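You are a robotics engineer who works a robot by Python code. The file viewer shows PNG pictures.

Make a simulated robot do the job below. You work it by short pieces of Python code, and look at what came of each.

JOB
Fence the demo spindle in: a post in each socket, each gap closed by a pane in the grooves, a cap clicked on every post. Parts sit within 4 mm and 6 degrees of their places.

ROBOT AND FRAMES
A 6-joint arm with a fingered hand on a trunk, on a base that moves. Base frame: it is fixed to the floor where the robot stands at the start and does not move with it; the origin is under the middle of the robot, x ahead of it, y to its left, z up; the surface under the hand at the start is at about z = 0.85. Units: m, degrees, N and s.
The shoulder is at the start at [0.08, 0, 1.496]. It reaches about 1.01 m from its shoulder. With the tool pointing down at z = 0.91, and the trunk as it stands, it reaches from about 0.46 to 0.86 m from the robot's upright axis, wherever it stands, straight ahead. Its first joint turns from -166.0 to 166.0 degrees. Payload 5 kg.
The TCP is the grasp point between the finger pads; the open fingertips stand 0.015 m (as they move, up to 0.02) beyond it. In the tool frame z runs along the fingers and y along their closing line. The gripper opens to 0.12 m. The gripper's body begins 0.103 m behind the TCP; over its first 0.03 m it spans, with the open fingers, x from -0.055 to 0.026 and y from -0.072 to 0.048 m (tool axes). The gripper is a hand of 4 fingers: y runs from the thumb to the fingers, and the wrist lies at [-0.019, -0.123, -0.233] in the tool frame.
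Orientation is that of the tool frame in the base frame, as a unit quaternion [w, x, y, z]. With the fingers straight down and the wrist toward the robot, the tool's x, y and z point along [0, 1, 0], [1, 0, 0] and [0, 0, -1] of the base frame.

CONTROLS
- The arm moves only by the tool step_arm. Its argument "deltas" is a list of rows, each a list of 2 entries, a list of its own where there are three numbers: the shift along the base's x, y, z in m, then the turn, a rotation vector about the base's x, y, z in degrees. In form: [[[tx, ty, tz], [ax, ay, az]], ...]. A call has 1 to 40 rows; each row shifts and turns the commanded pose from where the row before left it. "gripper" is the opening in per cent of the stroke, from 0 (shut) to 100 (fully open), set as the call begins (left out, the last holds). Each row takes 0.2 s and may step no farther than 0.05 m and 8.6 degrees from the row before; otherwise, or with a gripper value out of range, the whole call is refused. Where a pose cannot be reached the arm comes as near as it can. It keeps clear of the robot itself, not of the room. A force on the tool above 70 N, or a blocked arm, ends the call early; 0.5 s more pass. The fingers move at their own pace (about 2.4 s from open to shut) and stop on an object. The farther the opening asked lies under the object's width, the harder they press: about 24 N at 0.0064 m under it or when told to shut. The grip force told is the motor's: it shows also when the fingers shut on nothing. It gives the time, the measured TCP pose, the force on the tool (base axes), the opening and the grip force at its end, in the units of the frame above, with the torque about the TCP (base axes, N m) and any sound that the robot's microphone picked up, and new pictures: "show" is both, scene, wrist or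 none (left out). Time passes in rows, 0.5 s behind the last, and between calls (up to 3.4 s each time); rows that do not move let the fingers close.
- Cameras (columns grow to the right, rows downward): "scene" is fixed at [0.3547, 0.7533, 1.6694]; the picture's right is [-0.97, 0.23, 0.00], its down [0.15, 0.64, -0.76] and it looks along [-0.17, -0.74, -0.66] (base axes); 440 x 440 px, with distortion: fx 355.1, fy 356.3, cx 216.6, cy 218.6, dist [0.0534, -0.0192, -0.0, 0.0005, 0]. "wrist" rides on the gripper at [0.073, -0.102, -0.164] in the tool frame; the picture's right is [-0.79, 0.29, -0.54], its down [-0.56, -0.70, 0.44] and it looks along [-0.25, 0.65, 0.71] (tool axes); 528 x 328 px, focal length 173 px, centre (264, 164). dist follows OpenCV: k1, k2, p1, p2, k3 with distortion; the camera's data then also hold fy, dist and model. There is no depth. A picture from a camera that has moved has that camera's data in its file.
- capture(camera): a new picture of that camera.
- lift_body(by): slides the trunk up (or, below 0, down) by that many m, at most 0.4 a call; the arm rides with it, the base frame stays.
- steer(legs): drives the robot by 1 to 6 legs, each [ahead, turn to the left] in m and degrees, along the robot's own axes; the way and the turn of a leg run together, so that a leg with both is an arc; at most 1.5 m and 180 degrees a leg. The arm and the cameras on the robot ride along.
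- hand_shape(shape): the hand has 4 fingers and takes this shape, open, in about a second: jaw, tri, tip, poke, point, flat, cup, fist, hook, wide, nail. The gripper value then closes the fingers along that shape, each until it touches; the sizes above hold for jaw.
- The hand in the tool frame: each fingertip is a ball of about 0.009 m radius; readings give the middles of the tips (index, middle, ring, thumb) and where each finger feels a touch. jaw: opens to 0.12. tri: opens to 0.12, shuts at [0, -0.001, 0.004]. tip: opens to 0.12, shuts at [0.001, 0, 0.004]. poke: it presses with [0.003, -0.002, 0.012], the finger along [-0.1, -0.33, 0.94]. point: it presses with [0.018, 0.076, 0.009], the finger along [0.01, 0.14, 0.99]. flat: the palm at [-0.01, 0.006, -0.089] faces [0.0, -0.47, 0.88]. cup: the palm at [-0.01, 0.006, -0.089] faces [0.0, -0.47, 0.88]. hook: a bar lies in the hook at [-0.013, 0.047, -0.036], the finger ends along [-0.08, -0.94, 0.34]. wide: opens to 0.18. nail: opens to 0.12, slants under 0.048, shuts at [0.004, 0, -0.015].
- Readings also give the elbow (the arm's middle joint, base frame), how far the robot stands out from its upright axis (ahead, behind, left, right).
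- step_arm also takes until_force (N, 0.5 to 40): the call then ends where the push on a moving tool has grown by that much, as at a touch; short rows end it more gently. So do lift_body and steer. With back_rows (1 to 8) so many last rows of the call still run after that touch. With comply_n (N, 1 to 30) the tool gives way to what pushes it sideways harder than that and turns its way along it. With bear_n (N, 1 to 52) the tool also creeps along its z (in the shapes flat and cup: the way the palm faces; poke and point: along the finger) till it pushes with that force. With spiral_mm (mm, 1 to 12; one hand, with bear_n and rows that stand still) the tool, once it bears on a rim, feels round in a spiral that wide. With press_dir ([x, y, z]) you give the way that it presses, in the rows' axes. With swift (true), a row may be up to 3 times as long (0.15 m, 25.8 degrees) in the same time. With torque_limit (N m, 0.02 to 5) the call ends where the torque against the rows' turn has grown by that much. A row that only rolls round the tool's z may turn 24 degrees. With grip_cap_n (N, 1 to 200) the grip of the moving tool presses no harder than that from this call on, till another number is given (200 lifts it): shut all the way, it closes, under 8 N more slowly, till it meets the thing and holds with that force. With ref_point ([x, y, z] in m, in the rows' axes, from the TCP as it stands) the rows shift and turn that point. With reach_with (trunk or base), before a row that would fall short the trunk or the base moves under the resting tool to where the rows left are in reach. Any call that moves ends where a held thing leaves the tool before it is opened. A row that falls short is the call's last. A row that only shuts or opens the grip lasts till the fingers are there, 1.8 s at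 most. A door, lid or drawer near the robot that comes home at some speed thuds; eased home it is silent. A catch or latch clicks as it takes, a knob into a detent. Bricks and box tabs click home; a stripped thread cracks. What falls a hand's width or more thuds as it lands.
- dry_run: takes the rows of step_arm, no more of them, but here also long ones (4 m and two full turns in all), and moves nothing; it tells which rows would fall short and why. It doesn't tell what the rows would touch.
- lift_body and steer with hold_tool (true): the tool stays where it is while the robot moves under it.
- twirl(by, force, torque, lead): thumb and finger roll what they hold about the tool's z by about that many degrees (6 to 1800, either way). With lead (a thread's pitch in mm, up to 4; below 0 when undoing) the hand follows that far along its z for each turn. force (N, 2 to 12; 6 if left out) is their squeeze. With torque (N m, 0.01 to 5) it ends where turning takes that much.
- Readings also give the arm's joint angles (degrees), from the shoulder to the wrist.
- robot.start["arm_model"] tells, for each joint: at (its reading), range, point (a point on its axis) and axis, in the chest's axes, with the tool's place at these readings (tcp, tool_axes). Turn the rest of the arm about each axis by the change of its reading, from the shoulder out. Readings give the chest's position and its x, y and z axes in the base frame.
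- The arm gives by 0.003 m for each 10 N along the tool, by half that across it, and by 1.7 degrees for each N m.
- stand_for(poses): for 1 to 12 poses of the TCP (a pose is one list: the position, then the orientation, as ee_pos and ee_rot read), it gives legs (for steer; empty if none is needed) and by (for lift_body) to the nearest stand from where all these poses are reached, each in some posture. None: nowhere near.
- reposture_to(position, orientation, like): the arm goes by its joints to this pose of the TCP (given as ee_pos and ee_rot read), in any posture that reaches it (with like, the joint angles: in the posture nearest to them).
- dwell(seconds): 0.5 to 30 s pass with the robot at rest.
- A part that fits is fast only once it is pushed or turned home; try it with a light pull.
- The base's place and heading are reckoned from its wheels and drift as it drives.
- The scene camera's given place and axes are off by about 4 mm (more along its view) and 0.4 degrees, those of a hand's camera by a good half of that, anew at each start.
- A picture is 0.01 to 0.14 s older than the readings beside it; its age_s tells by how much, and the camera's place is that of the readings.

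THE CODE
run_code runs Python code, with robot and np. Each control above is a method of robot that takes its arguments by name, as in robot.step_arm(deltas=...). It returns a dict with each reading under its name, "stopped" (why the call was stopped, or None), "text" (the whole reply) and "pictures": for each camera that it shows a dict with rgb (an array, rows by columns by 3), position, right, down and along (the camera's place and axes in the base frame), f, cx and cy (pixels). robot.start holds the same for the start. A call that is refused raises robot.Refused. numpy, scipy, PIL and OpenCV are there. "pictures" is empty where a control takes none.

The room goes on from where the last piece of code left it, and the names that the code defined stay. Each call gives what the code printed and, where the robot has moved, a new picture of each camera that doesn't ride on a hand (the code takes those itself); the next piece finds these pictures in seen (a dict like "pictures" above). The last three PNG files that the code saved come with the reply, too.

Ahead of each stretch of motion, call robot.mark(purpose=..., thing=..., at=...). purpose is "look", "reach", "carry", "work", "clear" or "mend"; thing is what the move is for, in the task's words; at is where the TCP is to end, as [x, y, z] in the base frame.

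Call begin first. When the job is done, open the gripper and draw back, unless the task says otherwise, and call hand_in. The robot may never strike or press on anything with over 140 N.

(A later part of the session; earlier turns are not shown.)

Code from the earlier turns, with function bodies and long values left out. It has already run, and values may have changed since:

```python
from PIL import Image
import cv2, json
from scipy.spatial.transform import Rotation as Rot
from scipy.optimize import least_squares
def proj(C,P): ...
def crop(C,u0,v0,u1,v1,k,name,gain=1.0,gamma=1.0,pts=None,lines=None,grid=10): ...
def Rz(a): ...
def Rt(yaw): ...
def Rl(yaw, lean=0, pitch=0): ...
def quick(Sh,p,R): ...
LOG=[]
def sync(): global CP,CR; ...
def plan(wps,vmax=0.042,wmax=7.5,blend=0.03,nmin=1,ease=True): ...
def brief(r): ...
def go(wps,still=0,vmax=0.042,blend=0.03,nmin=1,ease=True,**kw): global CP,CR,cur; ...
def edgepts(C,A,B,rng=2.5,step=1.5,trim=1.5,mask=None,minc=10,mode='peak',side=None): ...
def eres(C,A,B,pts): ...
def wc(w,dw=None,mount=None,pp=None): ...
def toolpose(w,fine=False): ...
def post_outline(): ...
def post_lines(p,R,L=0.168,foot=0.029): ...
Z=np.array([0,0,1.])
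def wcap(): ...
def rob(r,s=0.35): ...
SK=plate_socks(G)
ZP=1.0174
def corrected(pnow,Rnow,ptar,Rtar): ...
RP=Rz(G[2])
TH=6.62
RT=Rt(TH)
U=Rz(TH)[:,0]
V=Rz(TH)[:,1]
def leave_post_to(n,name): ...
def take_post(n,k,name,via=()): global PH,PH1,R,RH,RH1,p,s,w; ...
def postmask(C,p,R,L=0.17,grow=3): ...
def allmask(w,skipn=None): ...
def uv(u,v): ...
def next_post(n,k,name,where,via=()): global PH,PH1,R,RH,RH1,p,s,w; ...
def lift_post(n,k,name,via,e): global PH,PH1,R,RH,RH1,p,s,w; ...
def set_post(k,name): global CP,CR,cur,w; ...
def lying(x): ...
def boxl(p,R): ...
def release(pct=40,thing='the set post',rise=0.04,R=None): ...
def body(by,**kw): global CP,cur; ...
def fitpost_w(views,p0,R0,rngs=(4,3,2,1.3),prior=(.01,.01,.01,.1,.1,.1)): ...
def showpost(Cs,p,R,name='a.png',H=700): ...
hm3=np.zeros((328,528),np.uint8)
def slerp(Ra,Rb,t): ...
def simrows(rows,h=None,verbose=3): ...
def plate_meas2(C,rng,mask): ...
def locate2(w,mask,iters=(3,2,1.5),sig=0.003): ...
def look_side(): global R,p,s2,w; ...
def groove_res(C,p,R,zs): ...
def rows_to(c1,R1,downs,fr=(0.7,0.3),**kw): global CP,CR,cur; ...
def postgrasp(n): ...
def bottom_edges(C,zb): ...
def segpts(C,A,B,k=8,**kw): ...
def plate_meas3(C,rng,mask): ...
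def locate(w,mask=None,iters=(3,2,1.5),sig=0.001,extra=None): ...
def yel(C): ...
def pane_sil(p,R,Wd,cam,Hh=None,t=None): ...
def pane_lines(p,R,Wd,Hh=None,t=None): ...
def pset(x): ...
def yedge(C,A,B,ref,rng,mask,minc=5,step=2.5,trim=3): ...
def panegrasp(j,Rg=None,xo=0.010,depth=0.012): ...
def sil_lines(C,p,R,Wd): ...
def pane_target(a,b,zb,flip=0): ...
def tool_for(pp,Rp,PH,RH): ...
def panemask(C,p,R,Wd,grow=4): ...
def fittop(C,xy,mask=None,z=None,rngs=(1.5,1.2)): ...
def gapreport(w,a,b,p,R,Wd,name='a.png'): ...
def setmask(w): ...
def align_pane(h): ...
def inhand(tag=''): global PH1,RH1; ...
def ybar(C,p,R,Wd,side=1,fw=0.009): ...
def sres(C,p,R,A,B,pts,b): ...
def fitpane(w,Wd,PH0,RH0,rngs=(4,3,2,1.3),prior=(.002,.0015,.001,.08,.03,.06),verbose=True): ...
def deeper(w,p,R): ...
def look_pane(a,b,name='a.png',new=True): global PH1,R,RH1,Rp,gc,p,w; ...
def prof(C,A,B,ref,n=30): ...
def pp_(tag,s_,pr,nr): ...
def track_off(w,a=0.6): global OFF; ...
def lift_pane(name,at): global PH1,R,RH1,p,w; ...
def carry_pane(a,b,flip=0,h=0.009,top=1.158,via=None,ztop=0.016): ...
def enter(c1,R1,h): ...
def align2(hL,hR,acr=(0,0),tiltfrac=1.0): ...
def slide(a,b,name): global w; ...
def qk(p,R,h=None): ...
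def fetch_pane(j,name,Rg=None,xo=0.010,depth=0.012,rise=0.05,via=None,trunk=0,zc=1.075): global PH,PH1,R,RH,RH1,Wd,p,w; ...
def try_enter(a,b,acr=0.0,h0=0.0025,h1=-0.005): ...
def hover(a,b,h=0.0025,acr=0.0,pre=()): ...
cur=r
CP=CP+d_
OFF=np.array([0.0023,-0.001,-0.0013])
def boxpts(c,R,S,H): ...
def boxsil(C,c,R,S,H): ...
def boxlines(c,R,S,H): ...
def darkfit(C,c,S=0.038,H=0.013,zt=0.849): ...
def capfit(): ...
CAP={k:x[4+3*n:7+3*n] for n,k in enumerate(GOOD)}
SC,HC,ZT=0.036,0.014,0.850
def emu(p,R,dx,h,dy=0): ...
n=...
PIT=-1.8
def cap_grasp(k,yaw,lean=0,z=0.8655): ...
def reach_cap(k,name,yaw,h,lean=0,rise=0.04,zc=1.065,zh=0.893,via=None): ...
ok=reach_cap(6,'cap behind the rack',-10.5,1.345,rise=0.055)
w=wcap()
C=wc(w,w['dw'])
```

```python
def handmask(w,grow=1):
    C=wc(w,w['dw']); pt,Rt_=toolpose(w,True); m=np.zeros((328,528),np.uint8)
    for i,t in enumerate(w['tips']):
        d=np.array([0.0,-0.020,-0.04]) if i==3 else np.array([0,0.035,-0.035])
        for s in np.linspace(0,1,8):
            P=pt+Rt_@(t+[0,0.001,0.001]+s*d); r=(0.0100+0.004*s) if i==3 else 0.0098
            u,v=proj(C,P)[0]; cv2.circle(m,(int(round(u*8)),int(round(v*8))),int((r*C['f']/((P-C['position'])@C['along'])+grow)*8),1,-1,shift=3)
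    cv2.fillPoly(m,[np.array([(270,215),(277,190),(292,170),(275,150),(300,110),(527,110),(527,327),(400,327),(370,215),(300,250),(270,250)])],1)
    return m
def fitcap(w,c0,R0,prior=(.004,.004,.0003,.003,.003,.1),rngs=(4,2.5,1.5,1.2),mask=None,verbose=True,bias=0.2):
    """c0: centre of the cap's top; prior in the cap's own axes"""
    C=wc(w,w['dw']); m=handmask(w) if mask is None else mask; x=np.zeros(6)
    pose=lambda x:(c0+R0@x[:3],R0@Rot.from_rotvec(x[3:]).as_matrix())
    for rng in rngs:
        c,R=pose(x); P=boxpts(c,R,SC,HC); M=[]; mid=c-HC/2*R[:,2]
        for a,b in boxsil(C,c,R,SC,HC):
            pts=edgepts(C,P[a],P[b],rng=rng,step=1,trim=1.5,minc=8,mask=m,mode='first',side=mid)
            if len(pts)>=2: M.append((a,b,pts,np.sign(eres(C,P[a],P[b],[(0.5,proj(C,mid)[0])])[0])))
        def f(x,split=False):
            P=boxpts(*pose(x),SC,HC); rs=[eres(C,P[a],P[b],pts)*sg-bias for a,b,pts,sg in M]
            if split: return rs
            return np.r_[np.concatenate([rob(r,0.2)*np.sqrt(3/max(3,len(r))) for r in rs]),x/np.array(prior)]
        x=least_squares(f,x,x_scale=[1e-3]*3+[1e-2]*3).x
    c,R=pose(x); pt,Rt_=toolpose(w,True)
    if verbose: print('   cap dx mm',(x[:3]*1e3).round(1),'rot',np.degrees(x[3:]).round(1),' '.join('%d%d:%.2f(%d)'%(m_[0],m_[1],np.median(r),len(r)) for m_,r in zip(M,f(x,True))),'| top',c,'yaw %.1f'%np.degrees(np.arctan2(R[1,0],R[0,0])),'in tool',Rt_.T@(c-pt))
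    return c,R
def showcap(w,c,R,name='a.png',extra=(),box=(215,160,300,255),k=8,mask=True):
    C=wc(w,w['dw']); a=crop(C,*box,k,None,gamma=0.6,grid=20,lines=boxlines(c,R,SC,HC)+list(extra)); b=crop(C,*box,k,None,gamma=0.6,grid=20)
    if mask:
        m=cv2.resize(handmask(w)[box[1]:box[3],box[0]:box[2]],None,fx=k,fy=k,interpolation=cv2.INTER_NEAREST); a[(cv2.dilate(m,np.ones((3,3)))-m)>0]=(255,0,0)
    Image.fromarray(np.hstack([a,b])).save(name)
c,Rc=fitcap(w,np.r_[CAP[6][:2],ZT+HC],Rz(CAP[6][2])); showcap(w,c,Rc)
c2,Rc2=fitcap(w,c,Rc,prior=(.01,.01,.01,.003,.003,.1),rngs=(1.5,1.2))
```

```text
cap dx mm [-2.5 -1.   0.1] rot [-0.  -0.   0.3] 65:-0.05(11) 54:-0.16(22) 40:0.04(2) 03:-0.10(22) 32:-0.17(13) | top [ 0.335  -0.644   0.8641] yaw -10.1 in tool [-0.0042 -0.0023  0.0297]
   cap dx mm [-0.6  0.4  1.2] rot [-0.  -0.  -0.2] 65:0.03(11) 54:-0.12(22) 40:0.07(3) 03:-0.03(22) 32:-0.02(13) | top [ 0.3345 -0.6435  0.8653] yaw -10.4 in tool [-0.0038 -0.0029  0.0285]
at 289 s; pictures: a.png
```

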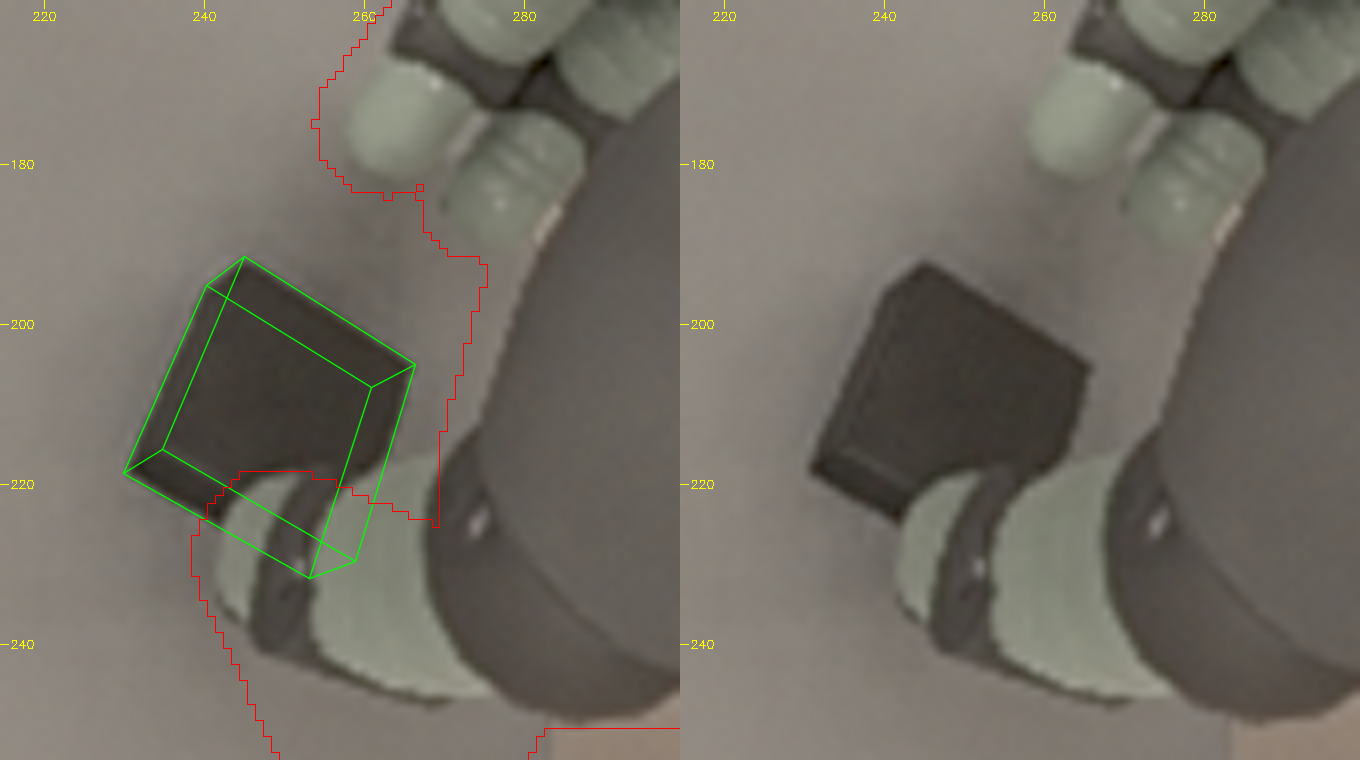

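```python
def handmask(w,grow=1):
    C=wc(w,w['dw']); pt,Rt_=toolpose(w,True); m=np.zeros((328,528),np.uint8)
    for i,t in enumerate(w['tips']):
        d=np.array([0.001,-0.013,-0.04]) if i==3 else np.array([0,0.035,-0.035])
        for s in np.linspace(0,1,8):
            P=pt+Rt_@(t+[0,0.001,0.0]+s*d); r=(0.0095+0.005*s) if i==3 else 0.0095
            u,v=proj(C,P)[0]; cv2.circle(m,(int(round(u*8)),int(round(v*8))),int((r*C['f']/((P-C['position'])@C['along'])+grow)*8),1,-1,shift=3)
    cv2.fillPoly(m,[np.array([(270,215),(277,190),(292,170),(275,150),(300,110),(527,110),(527,327),(400,327),(370,215),(300,250),(270,250)])],1)
    return m
pt,Rt_=toolpose(w,True)
tg=c[:2]+(0.003*Rt_[:,0]-0.0005*Rt_[:,1])[:2]; dxy=np.r_[tg-pt[:2],0]; dz=pt[2]-0.871; print(dxy,dz)
rows=[[(dxy*.5-dz*.35*Z).tolist(),[0,0,0]],[(dxy*.5-dz*.35*Z).tolist(),[0,0,0]],[(-dz*.3*Z).tolist(),[0,0,0]]]+[[[0,0,-0.0012],[0,0,0]]]*8
c0=CP.copy(); r=robot.step_arm(deltas=rows,until_force=2.5); cur=r; LOG.append(r); brief(r)
if r['stopped']: sync()
else: CP=c0+np.sum([x[0] for x in rows],0)
w=wcap(); c,Rc=fitcap(w,c,Rc); showcap(w,c,Rc); print(r['fingertips'])
```

```text
[-0.002  -0.0008  0.    ] 0.02290377975038571
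t 291.5 pos [0.3344, -0.6413, 0.8664] yaw -10.6 z [ 0.034 -0.006 -0.999] F [-0.3, -0.2, 1.2] T [-0.01, 0.02, -0.01] w 0.0487 gf 0.1 | STOP: stopped in row 9: the force on the tool changed by as much as was asked; the commanded pose now lies on the row's line, as far along as the tool got
     touch: [-, -, -, [0.0041, -0.0412, 0.0147]]
     joints allow a turn about the tool's z of: [90.0, -10.0]
     stopped in row 9: the force on the tool changed by as much as was asked; the commanded pose now lies on the row's line, as far along as the tool got
   cam tool [ 0.3356 -0.6414  0.8663] yaw -10.51 [ 0.0313 -0.0057 -0.9995] -cmd mm [ 1.2 -0.1 -0.1]
   cap dx mm [0.9 0.3 0.1] rot [-0.  -0.   0.1] 65:-0.05(13) 54:-0.05(23) 40:0.05(4) 03:-0.19(14) | top [ 0.336  -0.6439  0.8642] yaw -10.1 in tool [-0.0024  0.0008  0.0021]
[[0.0087, 0.0348, 0.0046], [-0.0134, 0.0359, 0.0052], [-0.0343, 0.036, 0.0002], [0.0004, -0.036, 0.0037]]
at 291 s; pictures: scene, a.png
```

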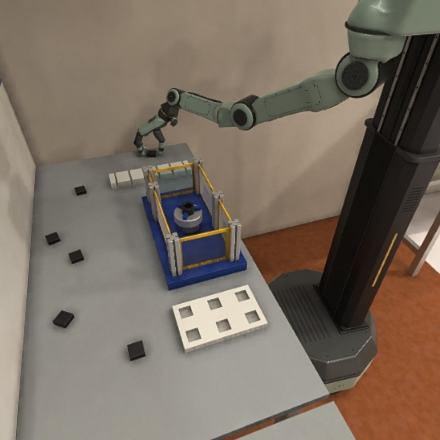

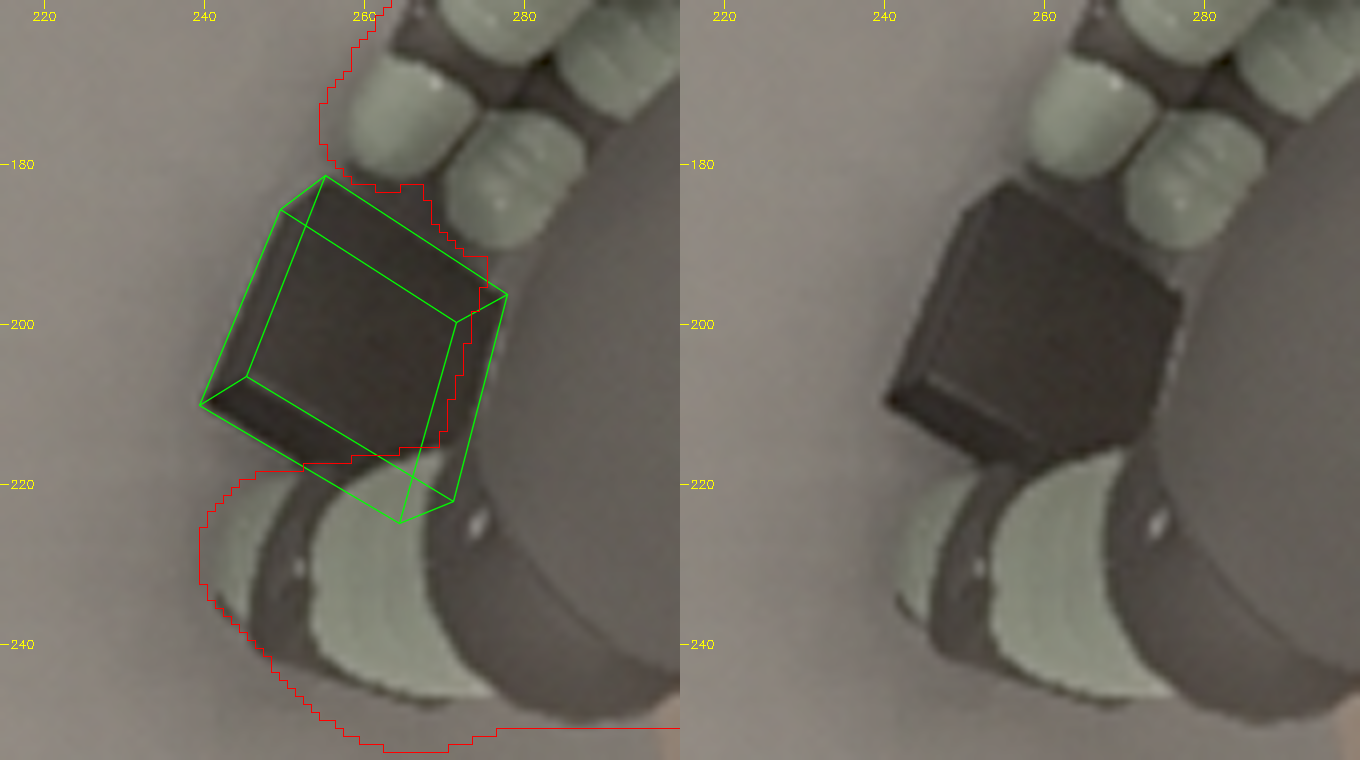

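```python
PIT=-0.6
Q=Rot.from_rotvec(CR[:,0]*np.radians(1.2)); rv=np.degrees(Q.as_rotvec())
r=robot.step_arm(deltas=[[[0,0,-0.0004],rv.tolist()]]+[[[0,0,0],[0,0,0]]]*4,gripper=0,grip_cap_n=20); cur=r; LOG.append(r); brief(r); CP=CP-0.0004*Z; CR=Q.as_matrix()@CR; print(r['fingertips'])
w=wcap(); c,Rc=fitcap(w,c,Rc,prior=(.004,.004,.0003,.02,.02,.1)); showcap(w,c,Rc)
```

```text
t 292.9 pos [0.3334, -0.6421, 0.8659] yaw -10.7 z [ 0.008 -0.001 -1.   ] F [0.1, 0.2, 0.9] T [-0.03, -0.02, 0.0] w 0.0302 gf 20.2 | STOP: None
     mean force: [-0.2, -0.03, 0.61]
     touch: [[0.0076, 0.0174, 0.0046], [-0.0136, 0.0183, 0.005], -, [-0.0006, -0.0189, 0.0034]]
     joints allow a turn about the tool's z of: [90.0, 0.0]
[[0.0072, 0.0248, 0.005], [-0.0148, 0.0247, 0.0052], [-0.0343, 0.0187, -0.0002], [-0.0001, -0.026, 0.0028]]
   cam tool [ 0.3354 -0.6405  0.8655] yaw -10.56 [ 0.009   0.0002 -1.    ] -cmd mm [ 1.   0.8 -0.5]
   cap dx mm [0.6 0.7 0. ] rot [ 0.   0.  -0.7] 65:0.01(6) 54:-0.01(23) | top [ 0.3366 -0.6432  0.8642] yaw -10.7 in tool [-0.0025  0.0018  0.0013]
at 293 s; pictures: scene, a.png
```

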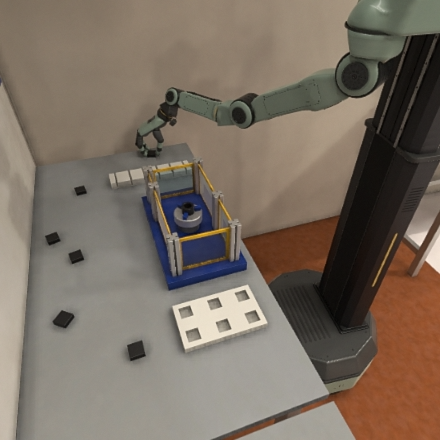

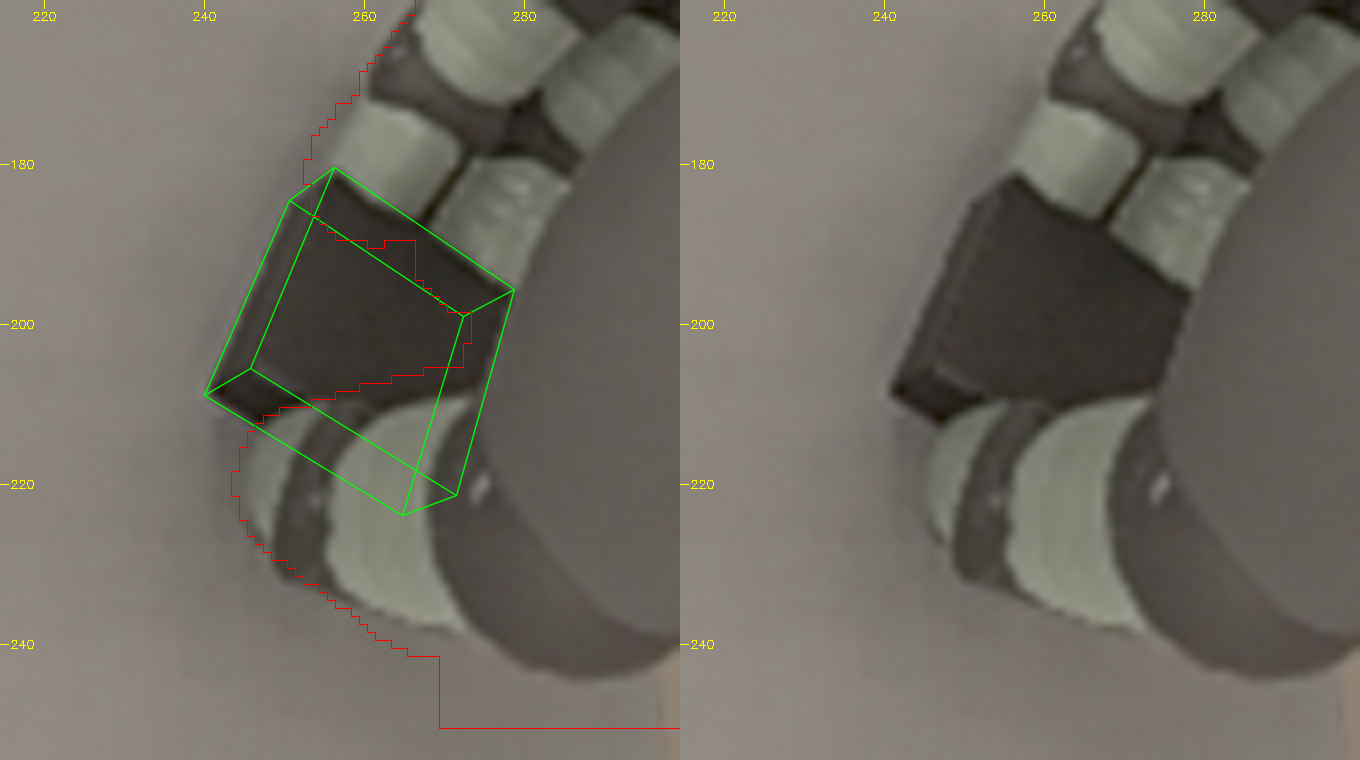

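```python
def heldmask(w,grow=0.5):
    w2=dict(w); C=wc(w,w['dw']); pt,Rt_=toolpose(w,True); m=np.zeros((328,528),np.uint8); t=w['tips'][3]
    for s in np.linspace(0,1,8):
        P=pt+Rt_@(t+[0,0.0,0.0]+s*np.array([0.001,-0.016,-0.04])); r=0.0092+0.004*s
        u,v=proj(C,P)[0]; cv2.circle(m,(int(round(u*8)),int(round(v*8))),int((r*C['f']/((P-C['position'])@C['along'])+grow)*8),1,-1,shift=3)
    cv2.fillPoly(m,[np.array([(270,215),(277,190),(292,170),(275,150),(300,110),(527,110),(527,327),(400,327),(370,215),(300,250),(270,250)])],1)
    u,v=proj(C,pt+Rt_@[-0.003,0.022,0.004])[0]; cv2.circle(m,(int(u),int(v)),3,1,-1)
    return m
c,Rc=fitcap(w,c,Rc,prior=(.004,.004,.0003,.003,.003,.1),mask=heldmask(w),rngs=(1.5,1.2))
pt,Rt_=toolpose(w,True); CH,RC=Rt_.T@(c-pt),Rt_.T@Rc; print(CH,RC)
robot.mark(purpose='carry',thing='cap to the near middle post',at=np.r_[SK['E'],1.022].tolist())
r=body(0.16)
w=wcap(); pt,Rt_=toolpose(w,True); c,Rc=fitcap(w,pt+Rt_@CH,Rt_@RC,prior=(.002,.002,.0003,.03,.03,.05),mask=heldmask(w),rngs=(2,1.5,1.2)); showcap(w,c,Rc,mask=False); print(r['fingertips'])
```

```text
cap dx mm [-0.1 -0.1 -0. ] rot [-0.  -0.  -0.2] 65:0.02(8) 54:-0.04(23) 40:0.02(3) 03:0.00(17) | top [ 0.3366 -0.6433  0.8642] yaw -10.9 in tool [-0.0026  0.0017  0.0013]
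[-0.0026  0.0017  0.0013] [[-0.0061  1.      0.0013]
 [ 0.9999  0.0061  0.0083]
 [ 0.0083  0.0014 -1.    ]]
t 295.5 pos [0.3333, -0.6411, 1.0252] yaw -10.7 z [ 0.008 -0.001 -1.   ] F [0.2, 0.5, 0.1] T [0.01, 0.0, -0.02] w 0.0291 gf 20.2 | STOP: None
     touch: [[0.0077, 0.0173, 0.0047], [-0.0137, 0.0182, 0.0053], -, [0.0007, -0.0199, 0.0025]]
     err mm [-1.1  0.2 -0.8] J [51.4, 54.4, 0.0, 35.0, 26.4, -61.8, -47.0] chest [-0.3112, -0.1026, 1.5052]
   cam tool [ 0.3363 -0.6417  1.0239] yaw -10.60 [ 0.0071 -0.0008 -1.    ] -cmd mm [ 1.9 -0.4 -2.1]
   cap dx mm [-0.1  0.  -0. ] rot [-0.2  0.2  0.1] 65:0.04(8) 54:-0.13(21) 40:0.13(3) 03:0.02(16) | top [ 0.3374 -0.6445  1.0226] yaw -10.8 in tool [-0.0025  0.0016  0.0013]
[[0.0072, 0.0248, 0.005], [-0.0148, 0.0247, 0.0052], [-0.0348, 0.0171, 0.0001], [-0.0001, -0.026, 0.0028]]
at 295 s; pictures: scene, a.png
```

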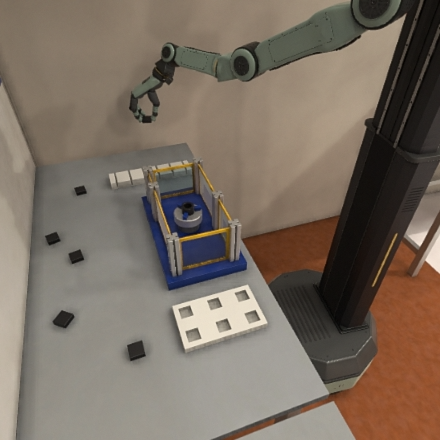

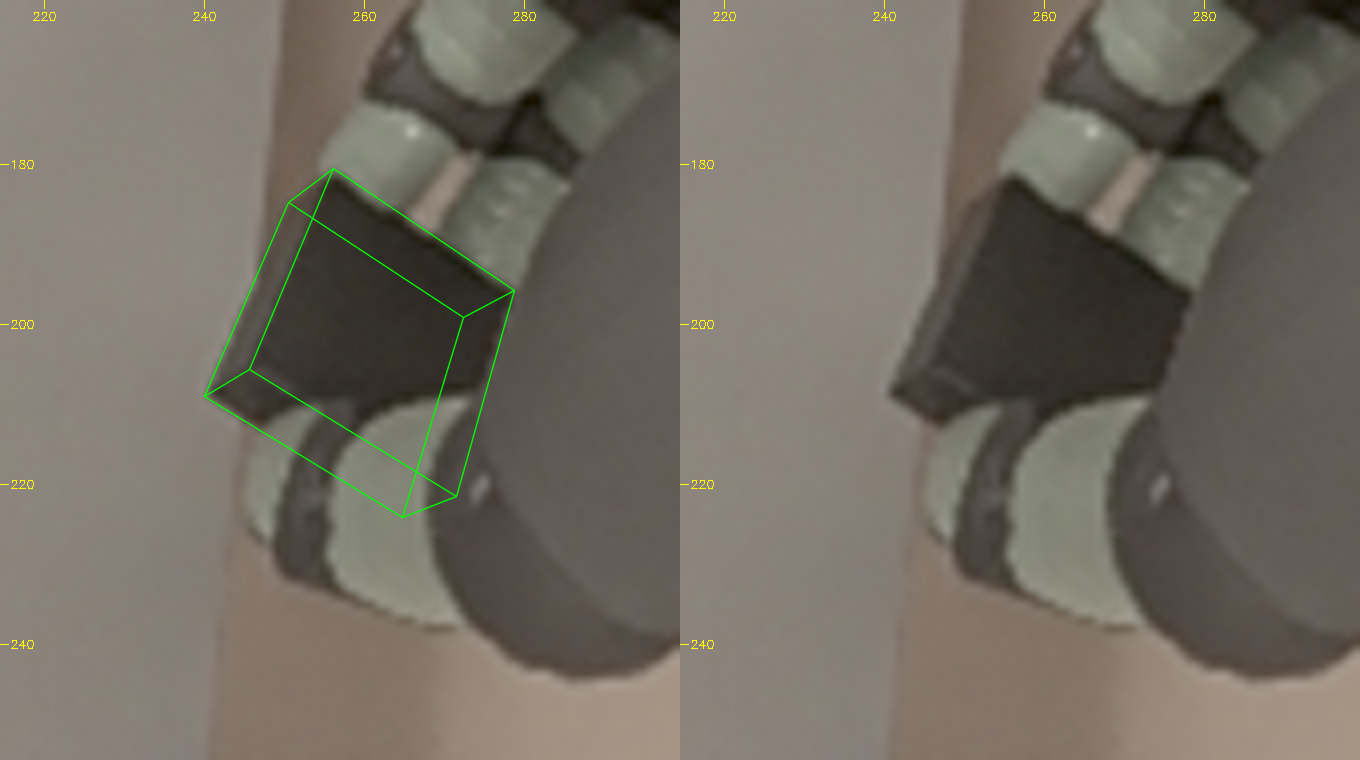

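```python
CH,RC=Rt_.T@(c-pt),Rt_.T@Rc
def cap_tool(xy,zb,yaw):
    """tool pose with the cap level, its rim at zb"""
    Rcap=min([Rz(yaw+90*i) for i in range(4)],key=lambda Q:np.linalg.norm(Q@RC.T-Rt(yaw)))
    Rtool=Rcap@RC.T; return np.r_[xy,zb+HC]-Rtool@CH,Rtool
def carry_cap(k,yaw=0,h=0.018,zc=1.068,via=None):
    tp_,Rtp=cap_tool(SK[k],ZP+h,TH+yaw); d=tp_-CP; d[2]=0; d/=np.linalg.norm(d)
    wps=[(np.r_[CP[:2],zc]+0.08*d,slerp(CR,Rtp,0.1))]+(via or [])+[(np.r_[tp_[:2],zc]-0.04*d,Rtp),(tp_-OFF,Rtp)]
    rows,_,_=plan(wps+[(tp_-0.04*Z,Rtp)],blend=0.02); t=robot.dry_run(deltas=rows)['text']
    o=simrows(rows,verbose=0); print('J6 min',min(q[5] for _,_,q,_ in o).round(1),'elbow',min(q[3] for _,_,q,_ in o).round(1),max(q[3] for _,_,q,_ in o).round(1))
    if not t.startswith('every'): print(t); return False
    r=go(wps,blend=0.02,still=1); return not r['stopped']
ok=carry_cap('E')
w=wcap(); locate(w,allmask(w)|setmask(w)|handmask(w,3)); pt,Rt_=toolpose(w,True)
C=wc(w,w['dw']); Ls=[post_lines(np.r_[SK[k],ZP],RP)[0] for k in SK]+boxlines(pt+Rt_@CH,Rt_@RC,SC,HC)
crop(C,60,0,460,328,3,'a.png',gamma=0.7,grid=20,lines=Ls); showcap(w,pt+Rt_@CH,Rt_@RC,'b.png',extra=Ls[:6],mask=False)
```

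```text
J6 min -97.4 elbow 43.8 136.9
t 299.4 pos [0.1609, -0.0846, 1.0513] yaw 6.8 z [ 0.008  0.003 -1.   ] F [0.1, -0.4, -0.7] T [0.0, 0.02, 0.0] w 0.0291 gf 20.0 | STOP: None
     touch: [[0.0079, 0.0181, 0.0049], [-0.0145, 0.0176, 0.005], -, [0.001, -0.0187, 0.0036]]
     joints allow a turn about the tool's z of: [60.0, -60.0]
     err mm [-0.6 -1.6 -0.7] J [4.5, -7.7, 0.0, 137.3, 6.5, -92.6, -8.1]
   cam tool [ 0.162  -0.0842  1.0514] yaw 6.89 [ 0.0096  0.0037 -0.9999] -cmd mm [ 0.5 -1.1 -0.6]
   located: dw mm [ 0.2  0.2 -0.3] [ 0.05 -0.01 -0.05] n 62 med 0.13 tool [ 0.1622 -0.0839  1.0511] -cmd [ 0.7 -0.9 -0.8] [ 0.0097  0.0045 -0.9999] yaw 6.84
at 299 s; pictures: scene, a.png, b.png
```

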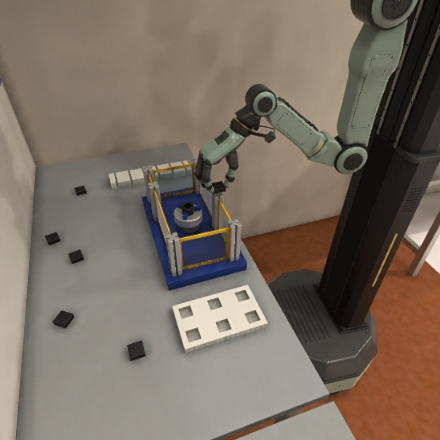

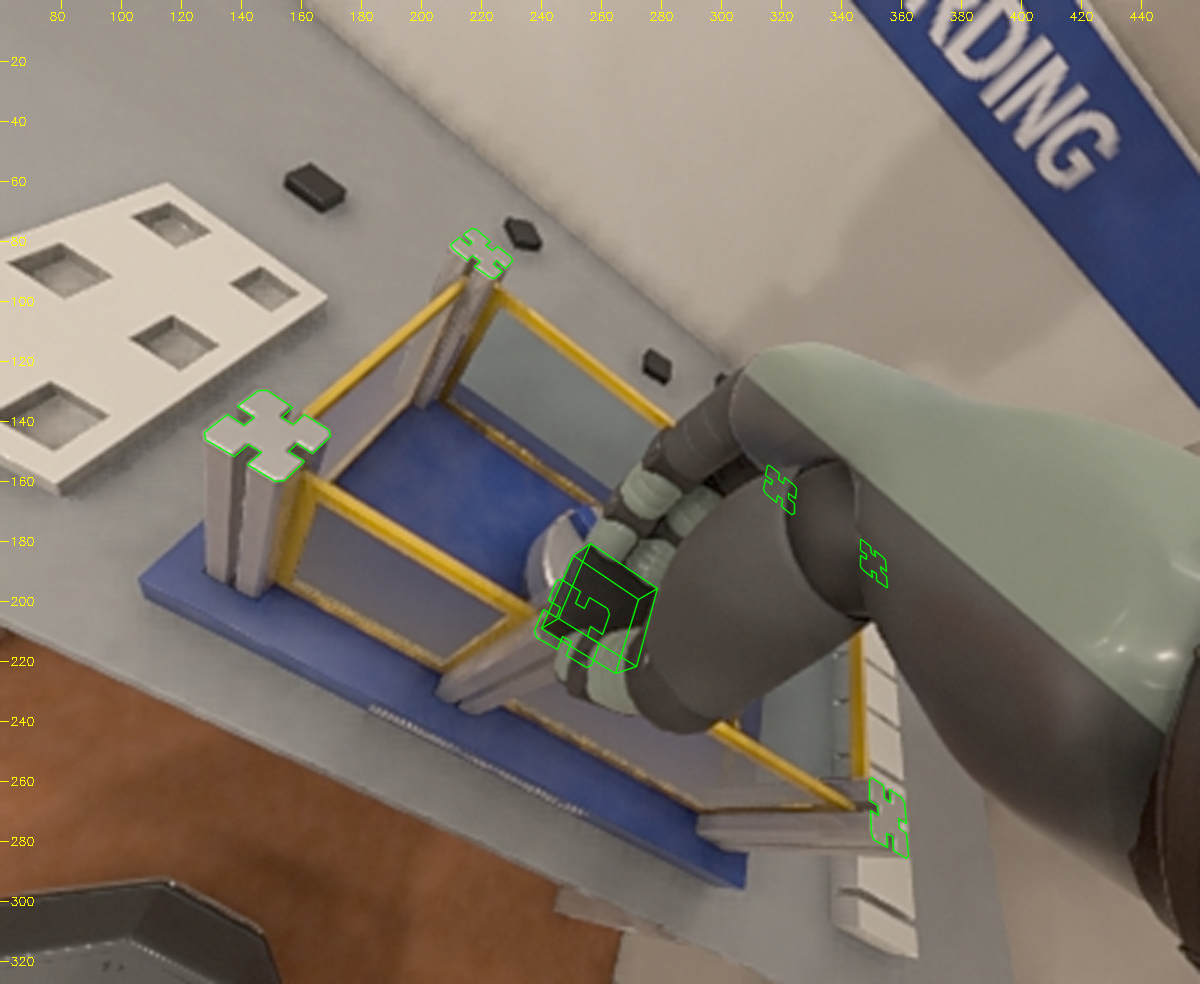

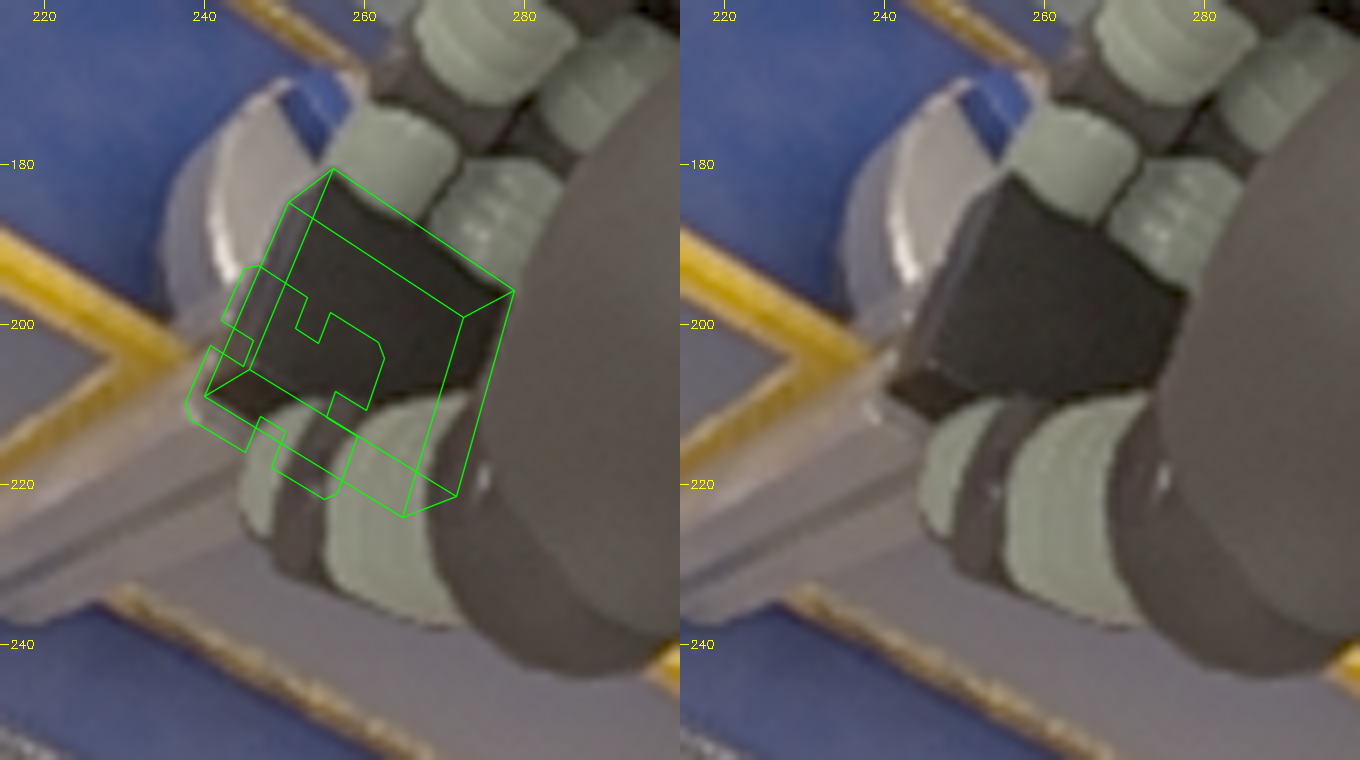

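```python
def capmask(C,c,R,grow=1.5):
    m=np.zeros((328,528),np.uint8); q=proj(C,boxpts(c,R,SC,HC)); cv2.fillConvexPoly(m,cv2.convexHull((q*8).astype(np.int32)),1,shift=3)
    return cv2.dilate(m,np.ones((3,3),np.uint8),iterations=int(grow))
CAPPED=[]
def look_cap(k,new=True,name='b.png'):
    global w,c,Rc,CH,RC,pt,Rt_
    if new:
        w=wcap(); locate(w,allmask(w)|setmask(w)|handmask(w,3))
    pt,Rt_=toolpose(w,True); C=wc(w,w['dw'])
    c,Rc=fitcap(w,pt+Rt_@CH,Rt_@RC,prior=(.002,.002,.0002,.01,.01,.03),mask=heldmask(w),rngs=(1.5,1.2)); CH,RC=Rt_.T@(c-pt),Rt_.T@Rc
    m=handmask(w,1)|capmask(C,c,Rc)|hm3
    for q in SK:
        if q==k or q in CAPPED: continue
        t=fittop(C,SK[q],m)
        if t is not None: d=t[0]-SK[q]; print('   post',q,'off u,v %.1f %.1f yaw %.1f n %d'%(d@U[:2]*1e3,d@V[:2]*1e3,t[1],t[2]))
    b=c-HC*Rc[:,2]; d=b[:2]-SK[k]; yaw=(np.degrees(np.arctan2(Rc[1,0],Rc[0,0]))-TH+45)%90-45
    print('   cap rim vs post',k,'u %.1f v %.1f h %.1f yaw %.1f'%(d@U[:2]*1e3,d@V[:2]*1e3,(b[2]-ZP)*1e3,yaw),'up',Rc[:,2])
    o=post_outline(); Ls=[post_lines(np.r_[SK[k],ZP],RP)[0]]+[np.array([np.r_[SK[k]+Rz(TH)[:2,:2]@o[i],z] for z in(ZP,0.88)]) for i in (0,6,12,18)]
    showcap(w,c,Rc,name,extra=Ls,mask=False,box=(200,165,290,250))
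look_cap('E',new=False); print(post_outline())
```

```text
cap dx mm [-0.2  0.5 -0. ] rot [ 0.1  0.2 -1. ] 65:0.05(8) 54:-0.11(22) 40:0.07(4) 03:0.15(16) | top [ 0.1638 -0.0857  1.0498] yaw 5.6 in tool [-0.002   0.0014  0.0013]
   post C off u,v -0.4 0.2 yaw 6.9 n 14
   post D off u,v -0.2 0.5 yaw 6.9 n 20
   post F off u,v 0.0 -0.6 yaw 6.4 n 18
   cap rim vs post E u -1.8 v 0.8 h 18.4 yaw -1.0 up [ 0.0041 -0.0004  1.    ]
[[ 0.0149 -0.0129]
 [ 0.0149 -0.0025]
 [ 0.0084 -0.0025]
 [ 0.0084  0.0025]
 [ 0.0149  0.0025]
 [ 0.0149  0.0129]
 [ 0.0129  0.0149]
 [ 0.0025  0.0149]
 [ 0.0025  0.0084]
 [-0.0025  0.0084]
 [-0.0025  0.0149]
 [-0.0129  0.0149]
 [-0.0149  0.0129]
 [-0.0149  0.0025]
 [-0.0084  0.0025]
 [-0.0084 -0.0025]
 [-0.0149 -0.0025]
 [-0.0149 -0.0129]
 [-0.0129 -0.0149]
 [-0.0025 -0.0149]
 [-0.0025 -0.0084]
 [ 0.0025 -0.0084]
 [ 0.0025 -0.0149]
 [ 0.0129 -0.0149]]
at 299 s; pictures: b.png
```

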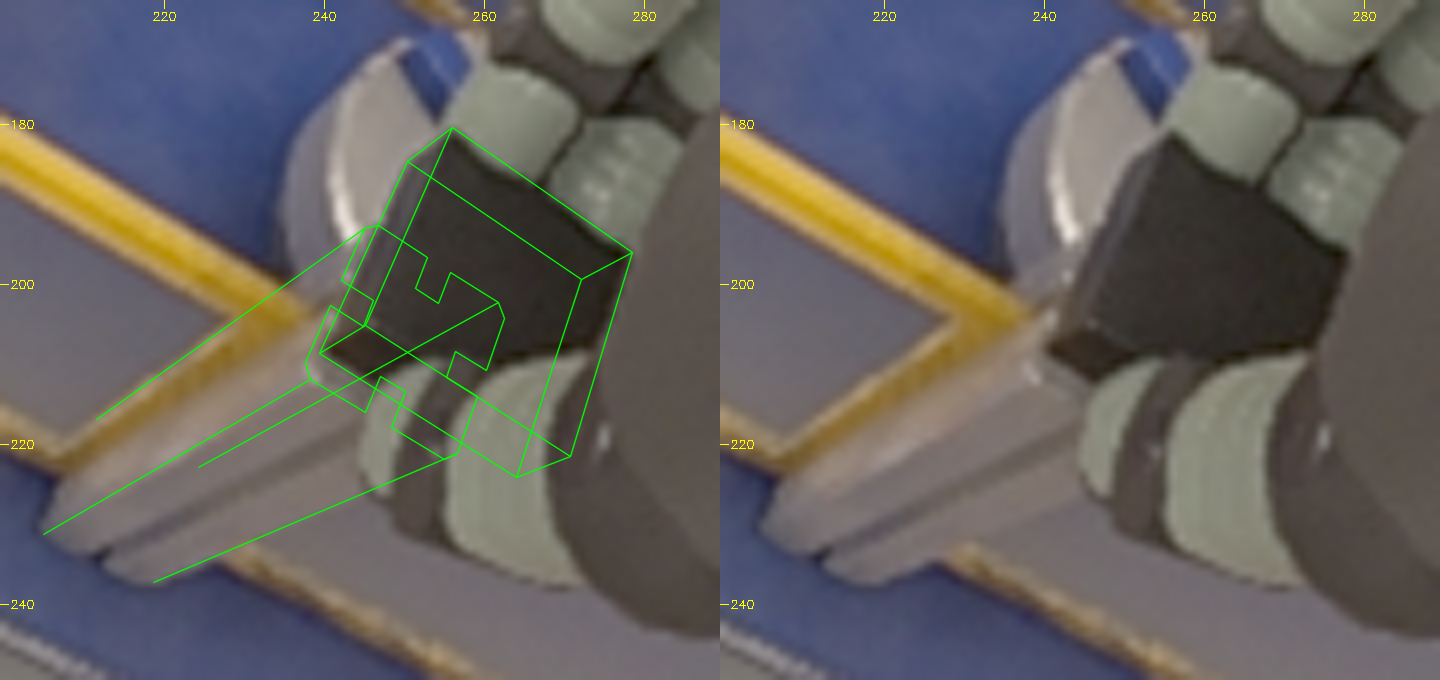

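```python
def cap_align(k,h,duv=(0,0),fy=1.0):
    yaw=(np.degrees(np.arctan2(Rc[1,0],Rc[0,0]))-TH+45)%90-45
    y0=np.degrees(np.arctan2(Rc[1,0],Rc[0,0]))-fy*yaw
    return corrected(c-HC*Rc[:,2],Rc,np.r_[SK[k],ZP+h]+duv[0]*U+duv[1]*V,Rz(y0))
c1,R1=cap_align('E',0.003,fy=0.8); print((c1-CP)*1e3)
r=rows_to(c1,R1,[0],fr=(0.45,0.4,0.15)); look_cap('E')
```

```text
[  1.807   -0.6282 -15.4212]
t 300.8 pos [0.1629, -0.0848, 1.0368] yaw 7.7 z [ 0.008  0.003 -1.   ] F [-0.3, -0.6, 1.0] T [0.04, -0.01, 0.02] w 0.029 gf 20.2 | STOP: None
     touch: [[0.0071, 0.0177, 0.0055], [-0.0142, 0.018, 0.0051], -, [0.0, -0.019, 0.0027]]
     joints allow a turn about the tool's z of: [70.0, -60.0]
   cam tool [ 0.1633 -0.0846  1.0358] yaw 7.89 [ 0.0102  0.0027 -0.9999] -cmd mm [ 0.  -0.9 -0.8]
   located: dw mm [ 0.6  0.4 -0.1] [ 0.07 -0.04 -0.09] n 66 med 0.12 tool [ 0.1639 -0.0842  1.0357] -cmd [ 0.7 -0.5 -0.8] [ 0.0109  0.0039 -0.9999] yaw 7.80
   cap dx mm [ 0.1 -0.3 -0. ] rot [0.  0.2 0.5] 65:0.05(8) 54:-0.00(23) 40:0.01(4) 03:0.24(16) | top [ 0.1658 -0.0862  1.0344] yaw 7.1 in tool [-0.0022  0.0016  0.0014]
   post C off u,v -0.6 0.3 yaw 7.0 n 14
   post D off u,v -0.4 0.7 yaw 6.9 n 20
   post F off u,v 0.0 -0.4 yaw 6.6 n 18
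   cap rim vs post E u 0.1 v 0.2 h 3.0 yaw 0.5 up [0.0061 0.0005 1.    ]
at 301 s; pictures: scene, b.png
```

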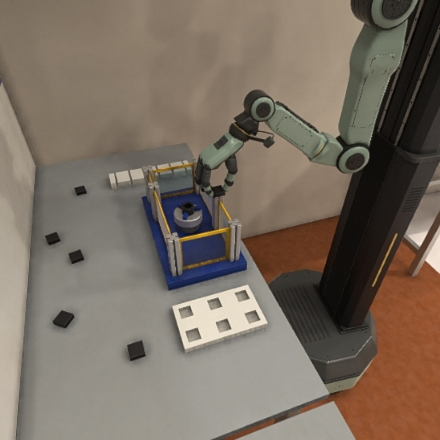

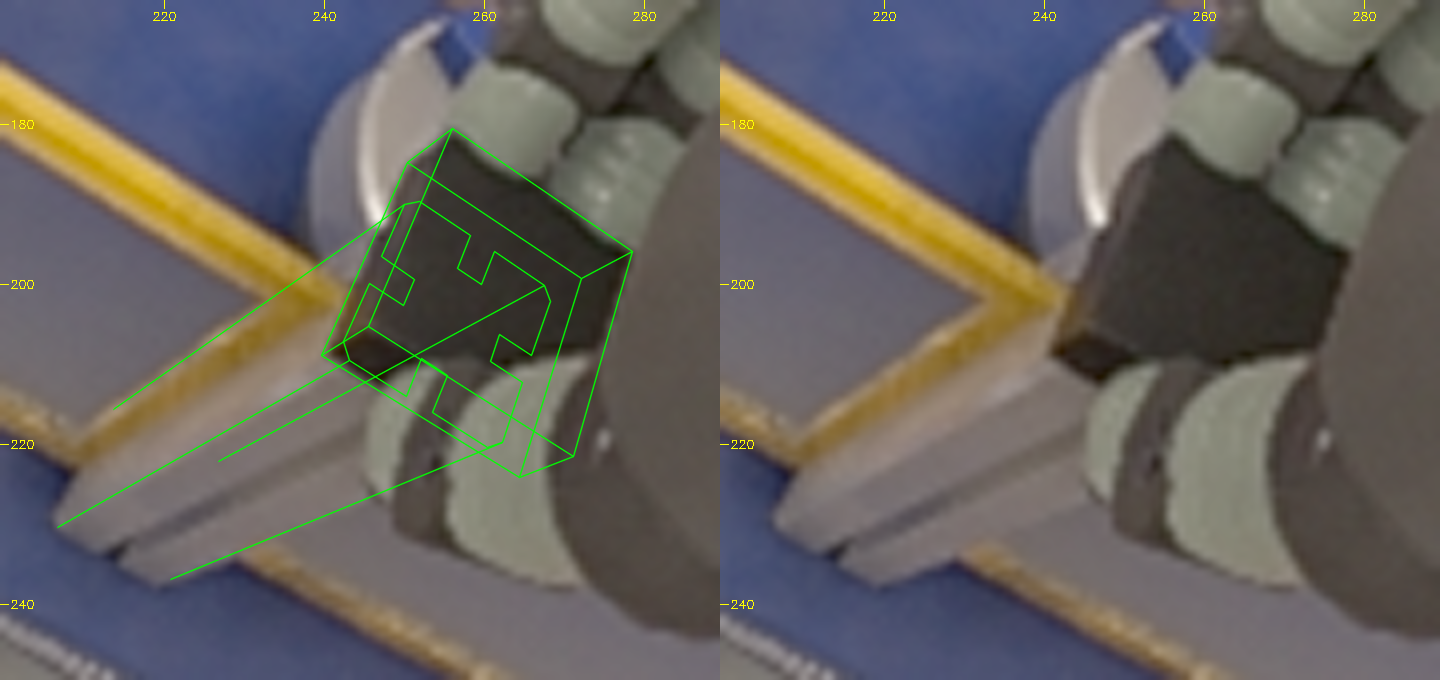

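```python
robot.mark(purpose='work',thing='press the cap onto its post',at=(CP-0.014*Z).tolist())
c1,R1=cap_align('E',0.003,duv=(-0.0002,0.0001),fy=0.6)
r=rows_to(c1,R1,[0.0015]*11,fr=(1.0,),until_force=4); look_cap('E')
```

```text
t 303.3 pos [0.1628, -0.0853, 1.0264] yaw 7.4 z [ 0.018 -0.    -1.   ] F [0.2, 0.2, -0.8] T [-0.01, -0.04, 0.0] w 0.029 gf 19.8 | STOP: stopped in row 10: the force on the tool changed by as much as was asked; the commanded pose now lies on the row's line, as far along as the tool got
     touch: [[0.0078, 0.0178, 0.0056], [-0.0139, 0.0184, 0.0054], -, [0.0005, -0.0194, 0.0027]]
     joints allow a turn about the tool's z of: [70.0, -60.0]
     heard: snap
     stopped in row 10: the force on the tool changed by as much as was asked; the commanded pose now lies on the row's line, as far along as the tool got
   cam tool [ 0.163  -0.0838  1.0255] yaw 7.40 [ 0.0184  0.0016 -0.9998] -cmd mm [ 0.2  1.5 -0.9]
   located: dw mm [0.3 0.1 0.1] [ 0.02 -0.02 -0.06] n 67 med 0.11 tool [ 0.1633 -0.0837  1.0256] -cmd [ 0.5  1.6 -0.8] [ 0.0188  0.0019 -0.9998] yaw 7.34
   cap dx mm [-0.1 -0.1 -0. ] rot [0.1 0.1 0.1] 65:0.07(8) 54:-0.04(23) 40:0.02(4) 03:0.16(16) | top [ 0.1652 -0.0859  1.0243] yaw 6.8 in tool [-0.0023  0.0015  0.0014]
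   post C off u,v -1.2 0.1 yaw 6.9 n 14
   post D off u,v -0.6 0.7 yaw 7.0 n 20
   post F off u,v -0.2 0.0 yaw 6.6 n 18
   cap rim vs post E u -0.5 v 0.5 h -7.1 yaw 0.2 up [0.0009 0.0015 1.    ]
at 303 s; pictures: scene, b.png
```

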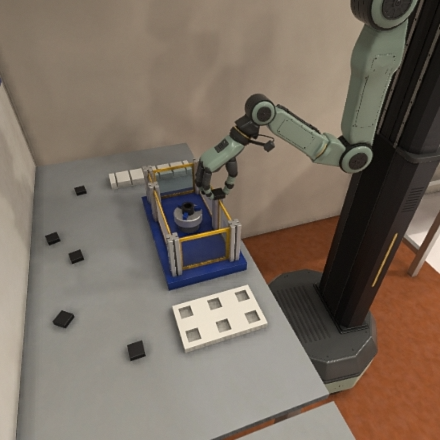

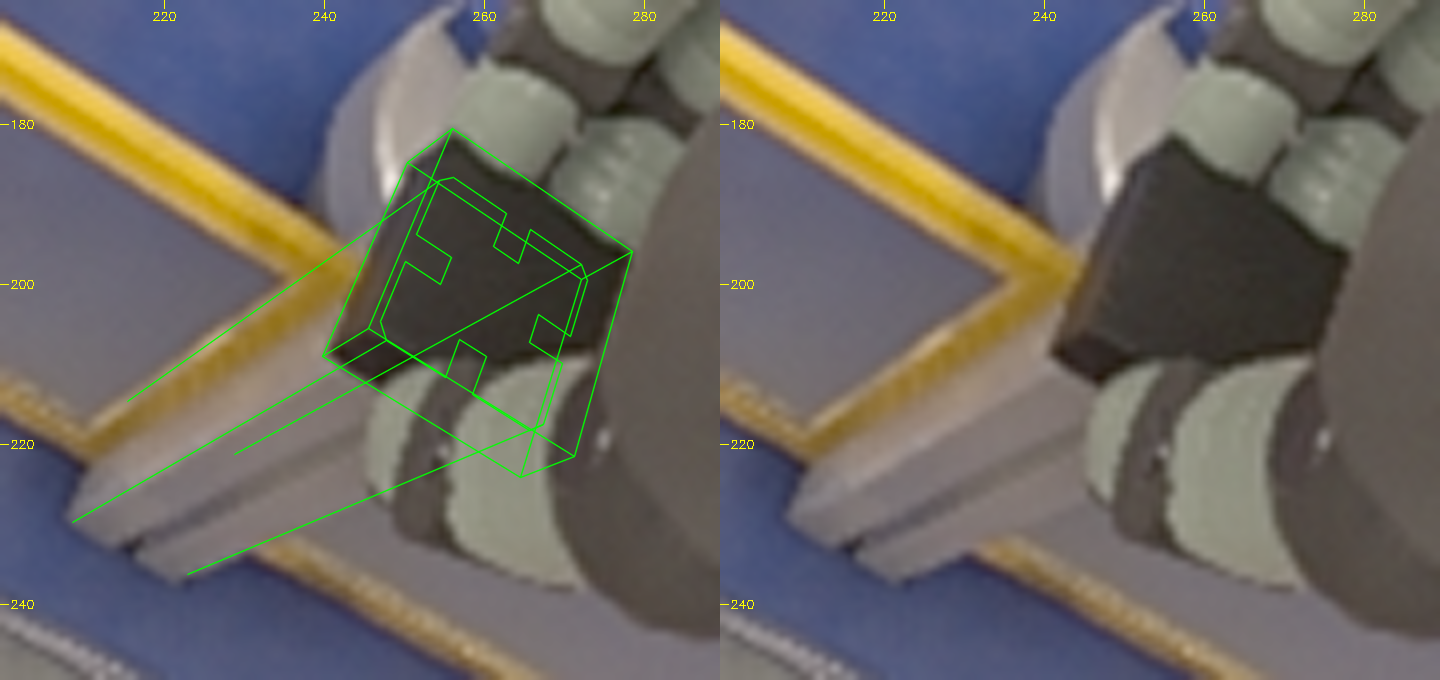

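```python
r=robot.step_arm(deltas=[[[0,0,0],[0,0,0]]]*6,bear_n=10); cur=r; LOG.append(r); brief(r); sync(); look_cap('E')
```

```text
t 304.7 pos [0.1626, -0.0852, 1.025] yaw 7.3 z [ 0.02   0.001 -1.   ] F [-0.2, 0.1, 9.2] T [0.02, 0.05, 0.02] w 0.0295 gf 19.8 | STOP: None
     mean force: [-0.62, -0.53, 8.81]
     touch: [[0.0087, 0.0176, 0.005], [-0.0143, 0.0178, 0.005], -, [-0.0003, -0.0194, 0.003]]
     joints allow a turn about the tool's z of: [70.0, -60.0]
   cam tool [ 0.1639 -0.0839  1.0258] yaw 7.24 [ 0.0186  0.003  -0.9998] -cmd mm [1.3 1.3 0.8]
   located: dw mm [-0.   0.1 -0.6] [0.03 0.02 0.02] n 67 med 0.16 tool [ 0.1639 -0.0837  1.0251] -cmd [1.3 1.5 0.1] [ 0.0183  0.0036 -0.9998] yaw 7.25
   cap dx mm [ 0.4 -0.5  0. ] rot [-0.1 -0.   0.6] 65:-0.02(7) 54:-0.00(23) 40:0.02(4) 03:-0.01(17) | top [ 0.1661 -0.0862  1.0238] yaw 7.3 in tool [-0.0028  0.0019  0.0014]
   post C off u,v -0.7 -0.0 yaw 7.0 n 13
   post D off u,v -0.1 0.8 yaw 6.9 n 20
   post F off u,v 0.2 -0.8 yaw 6.7 n 18
   cap rim vs post E u 0.4 v 0.0 h -7.6 yaw 0.7 up [0.0005 0.0016 1.    ]
at 305 s; pictures: scene, b.png
```

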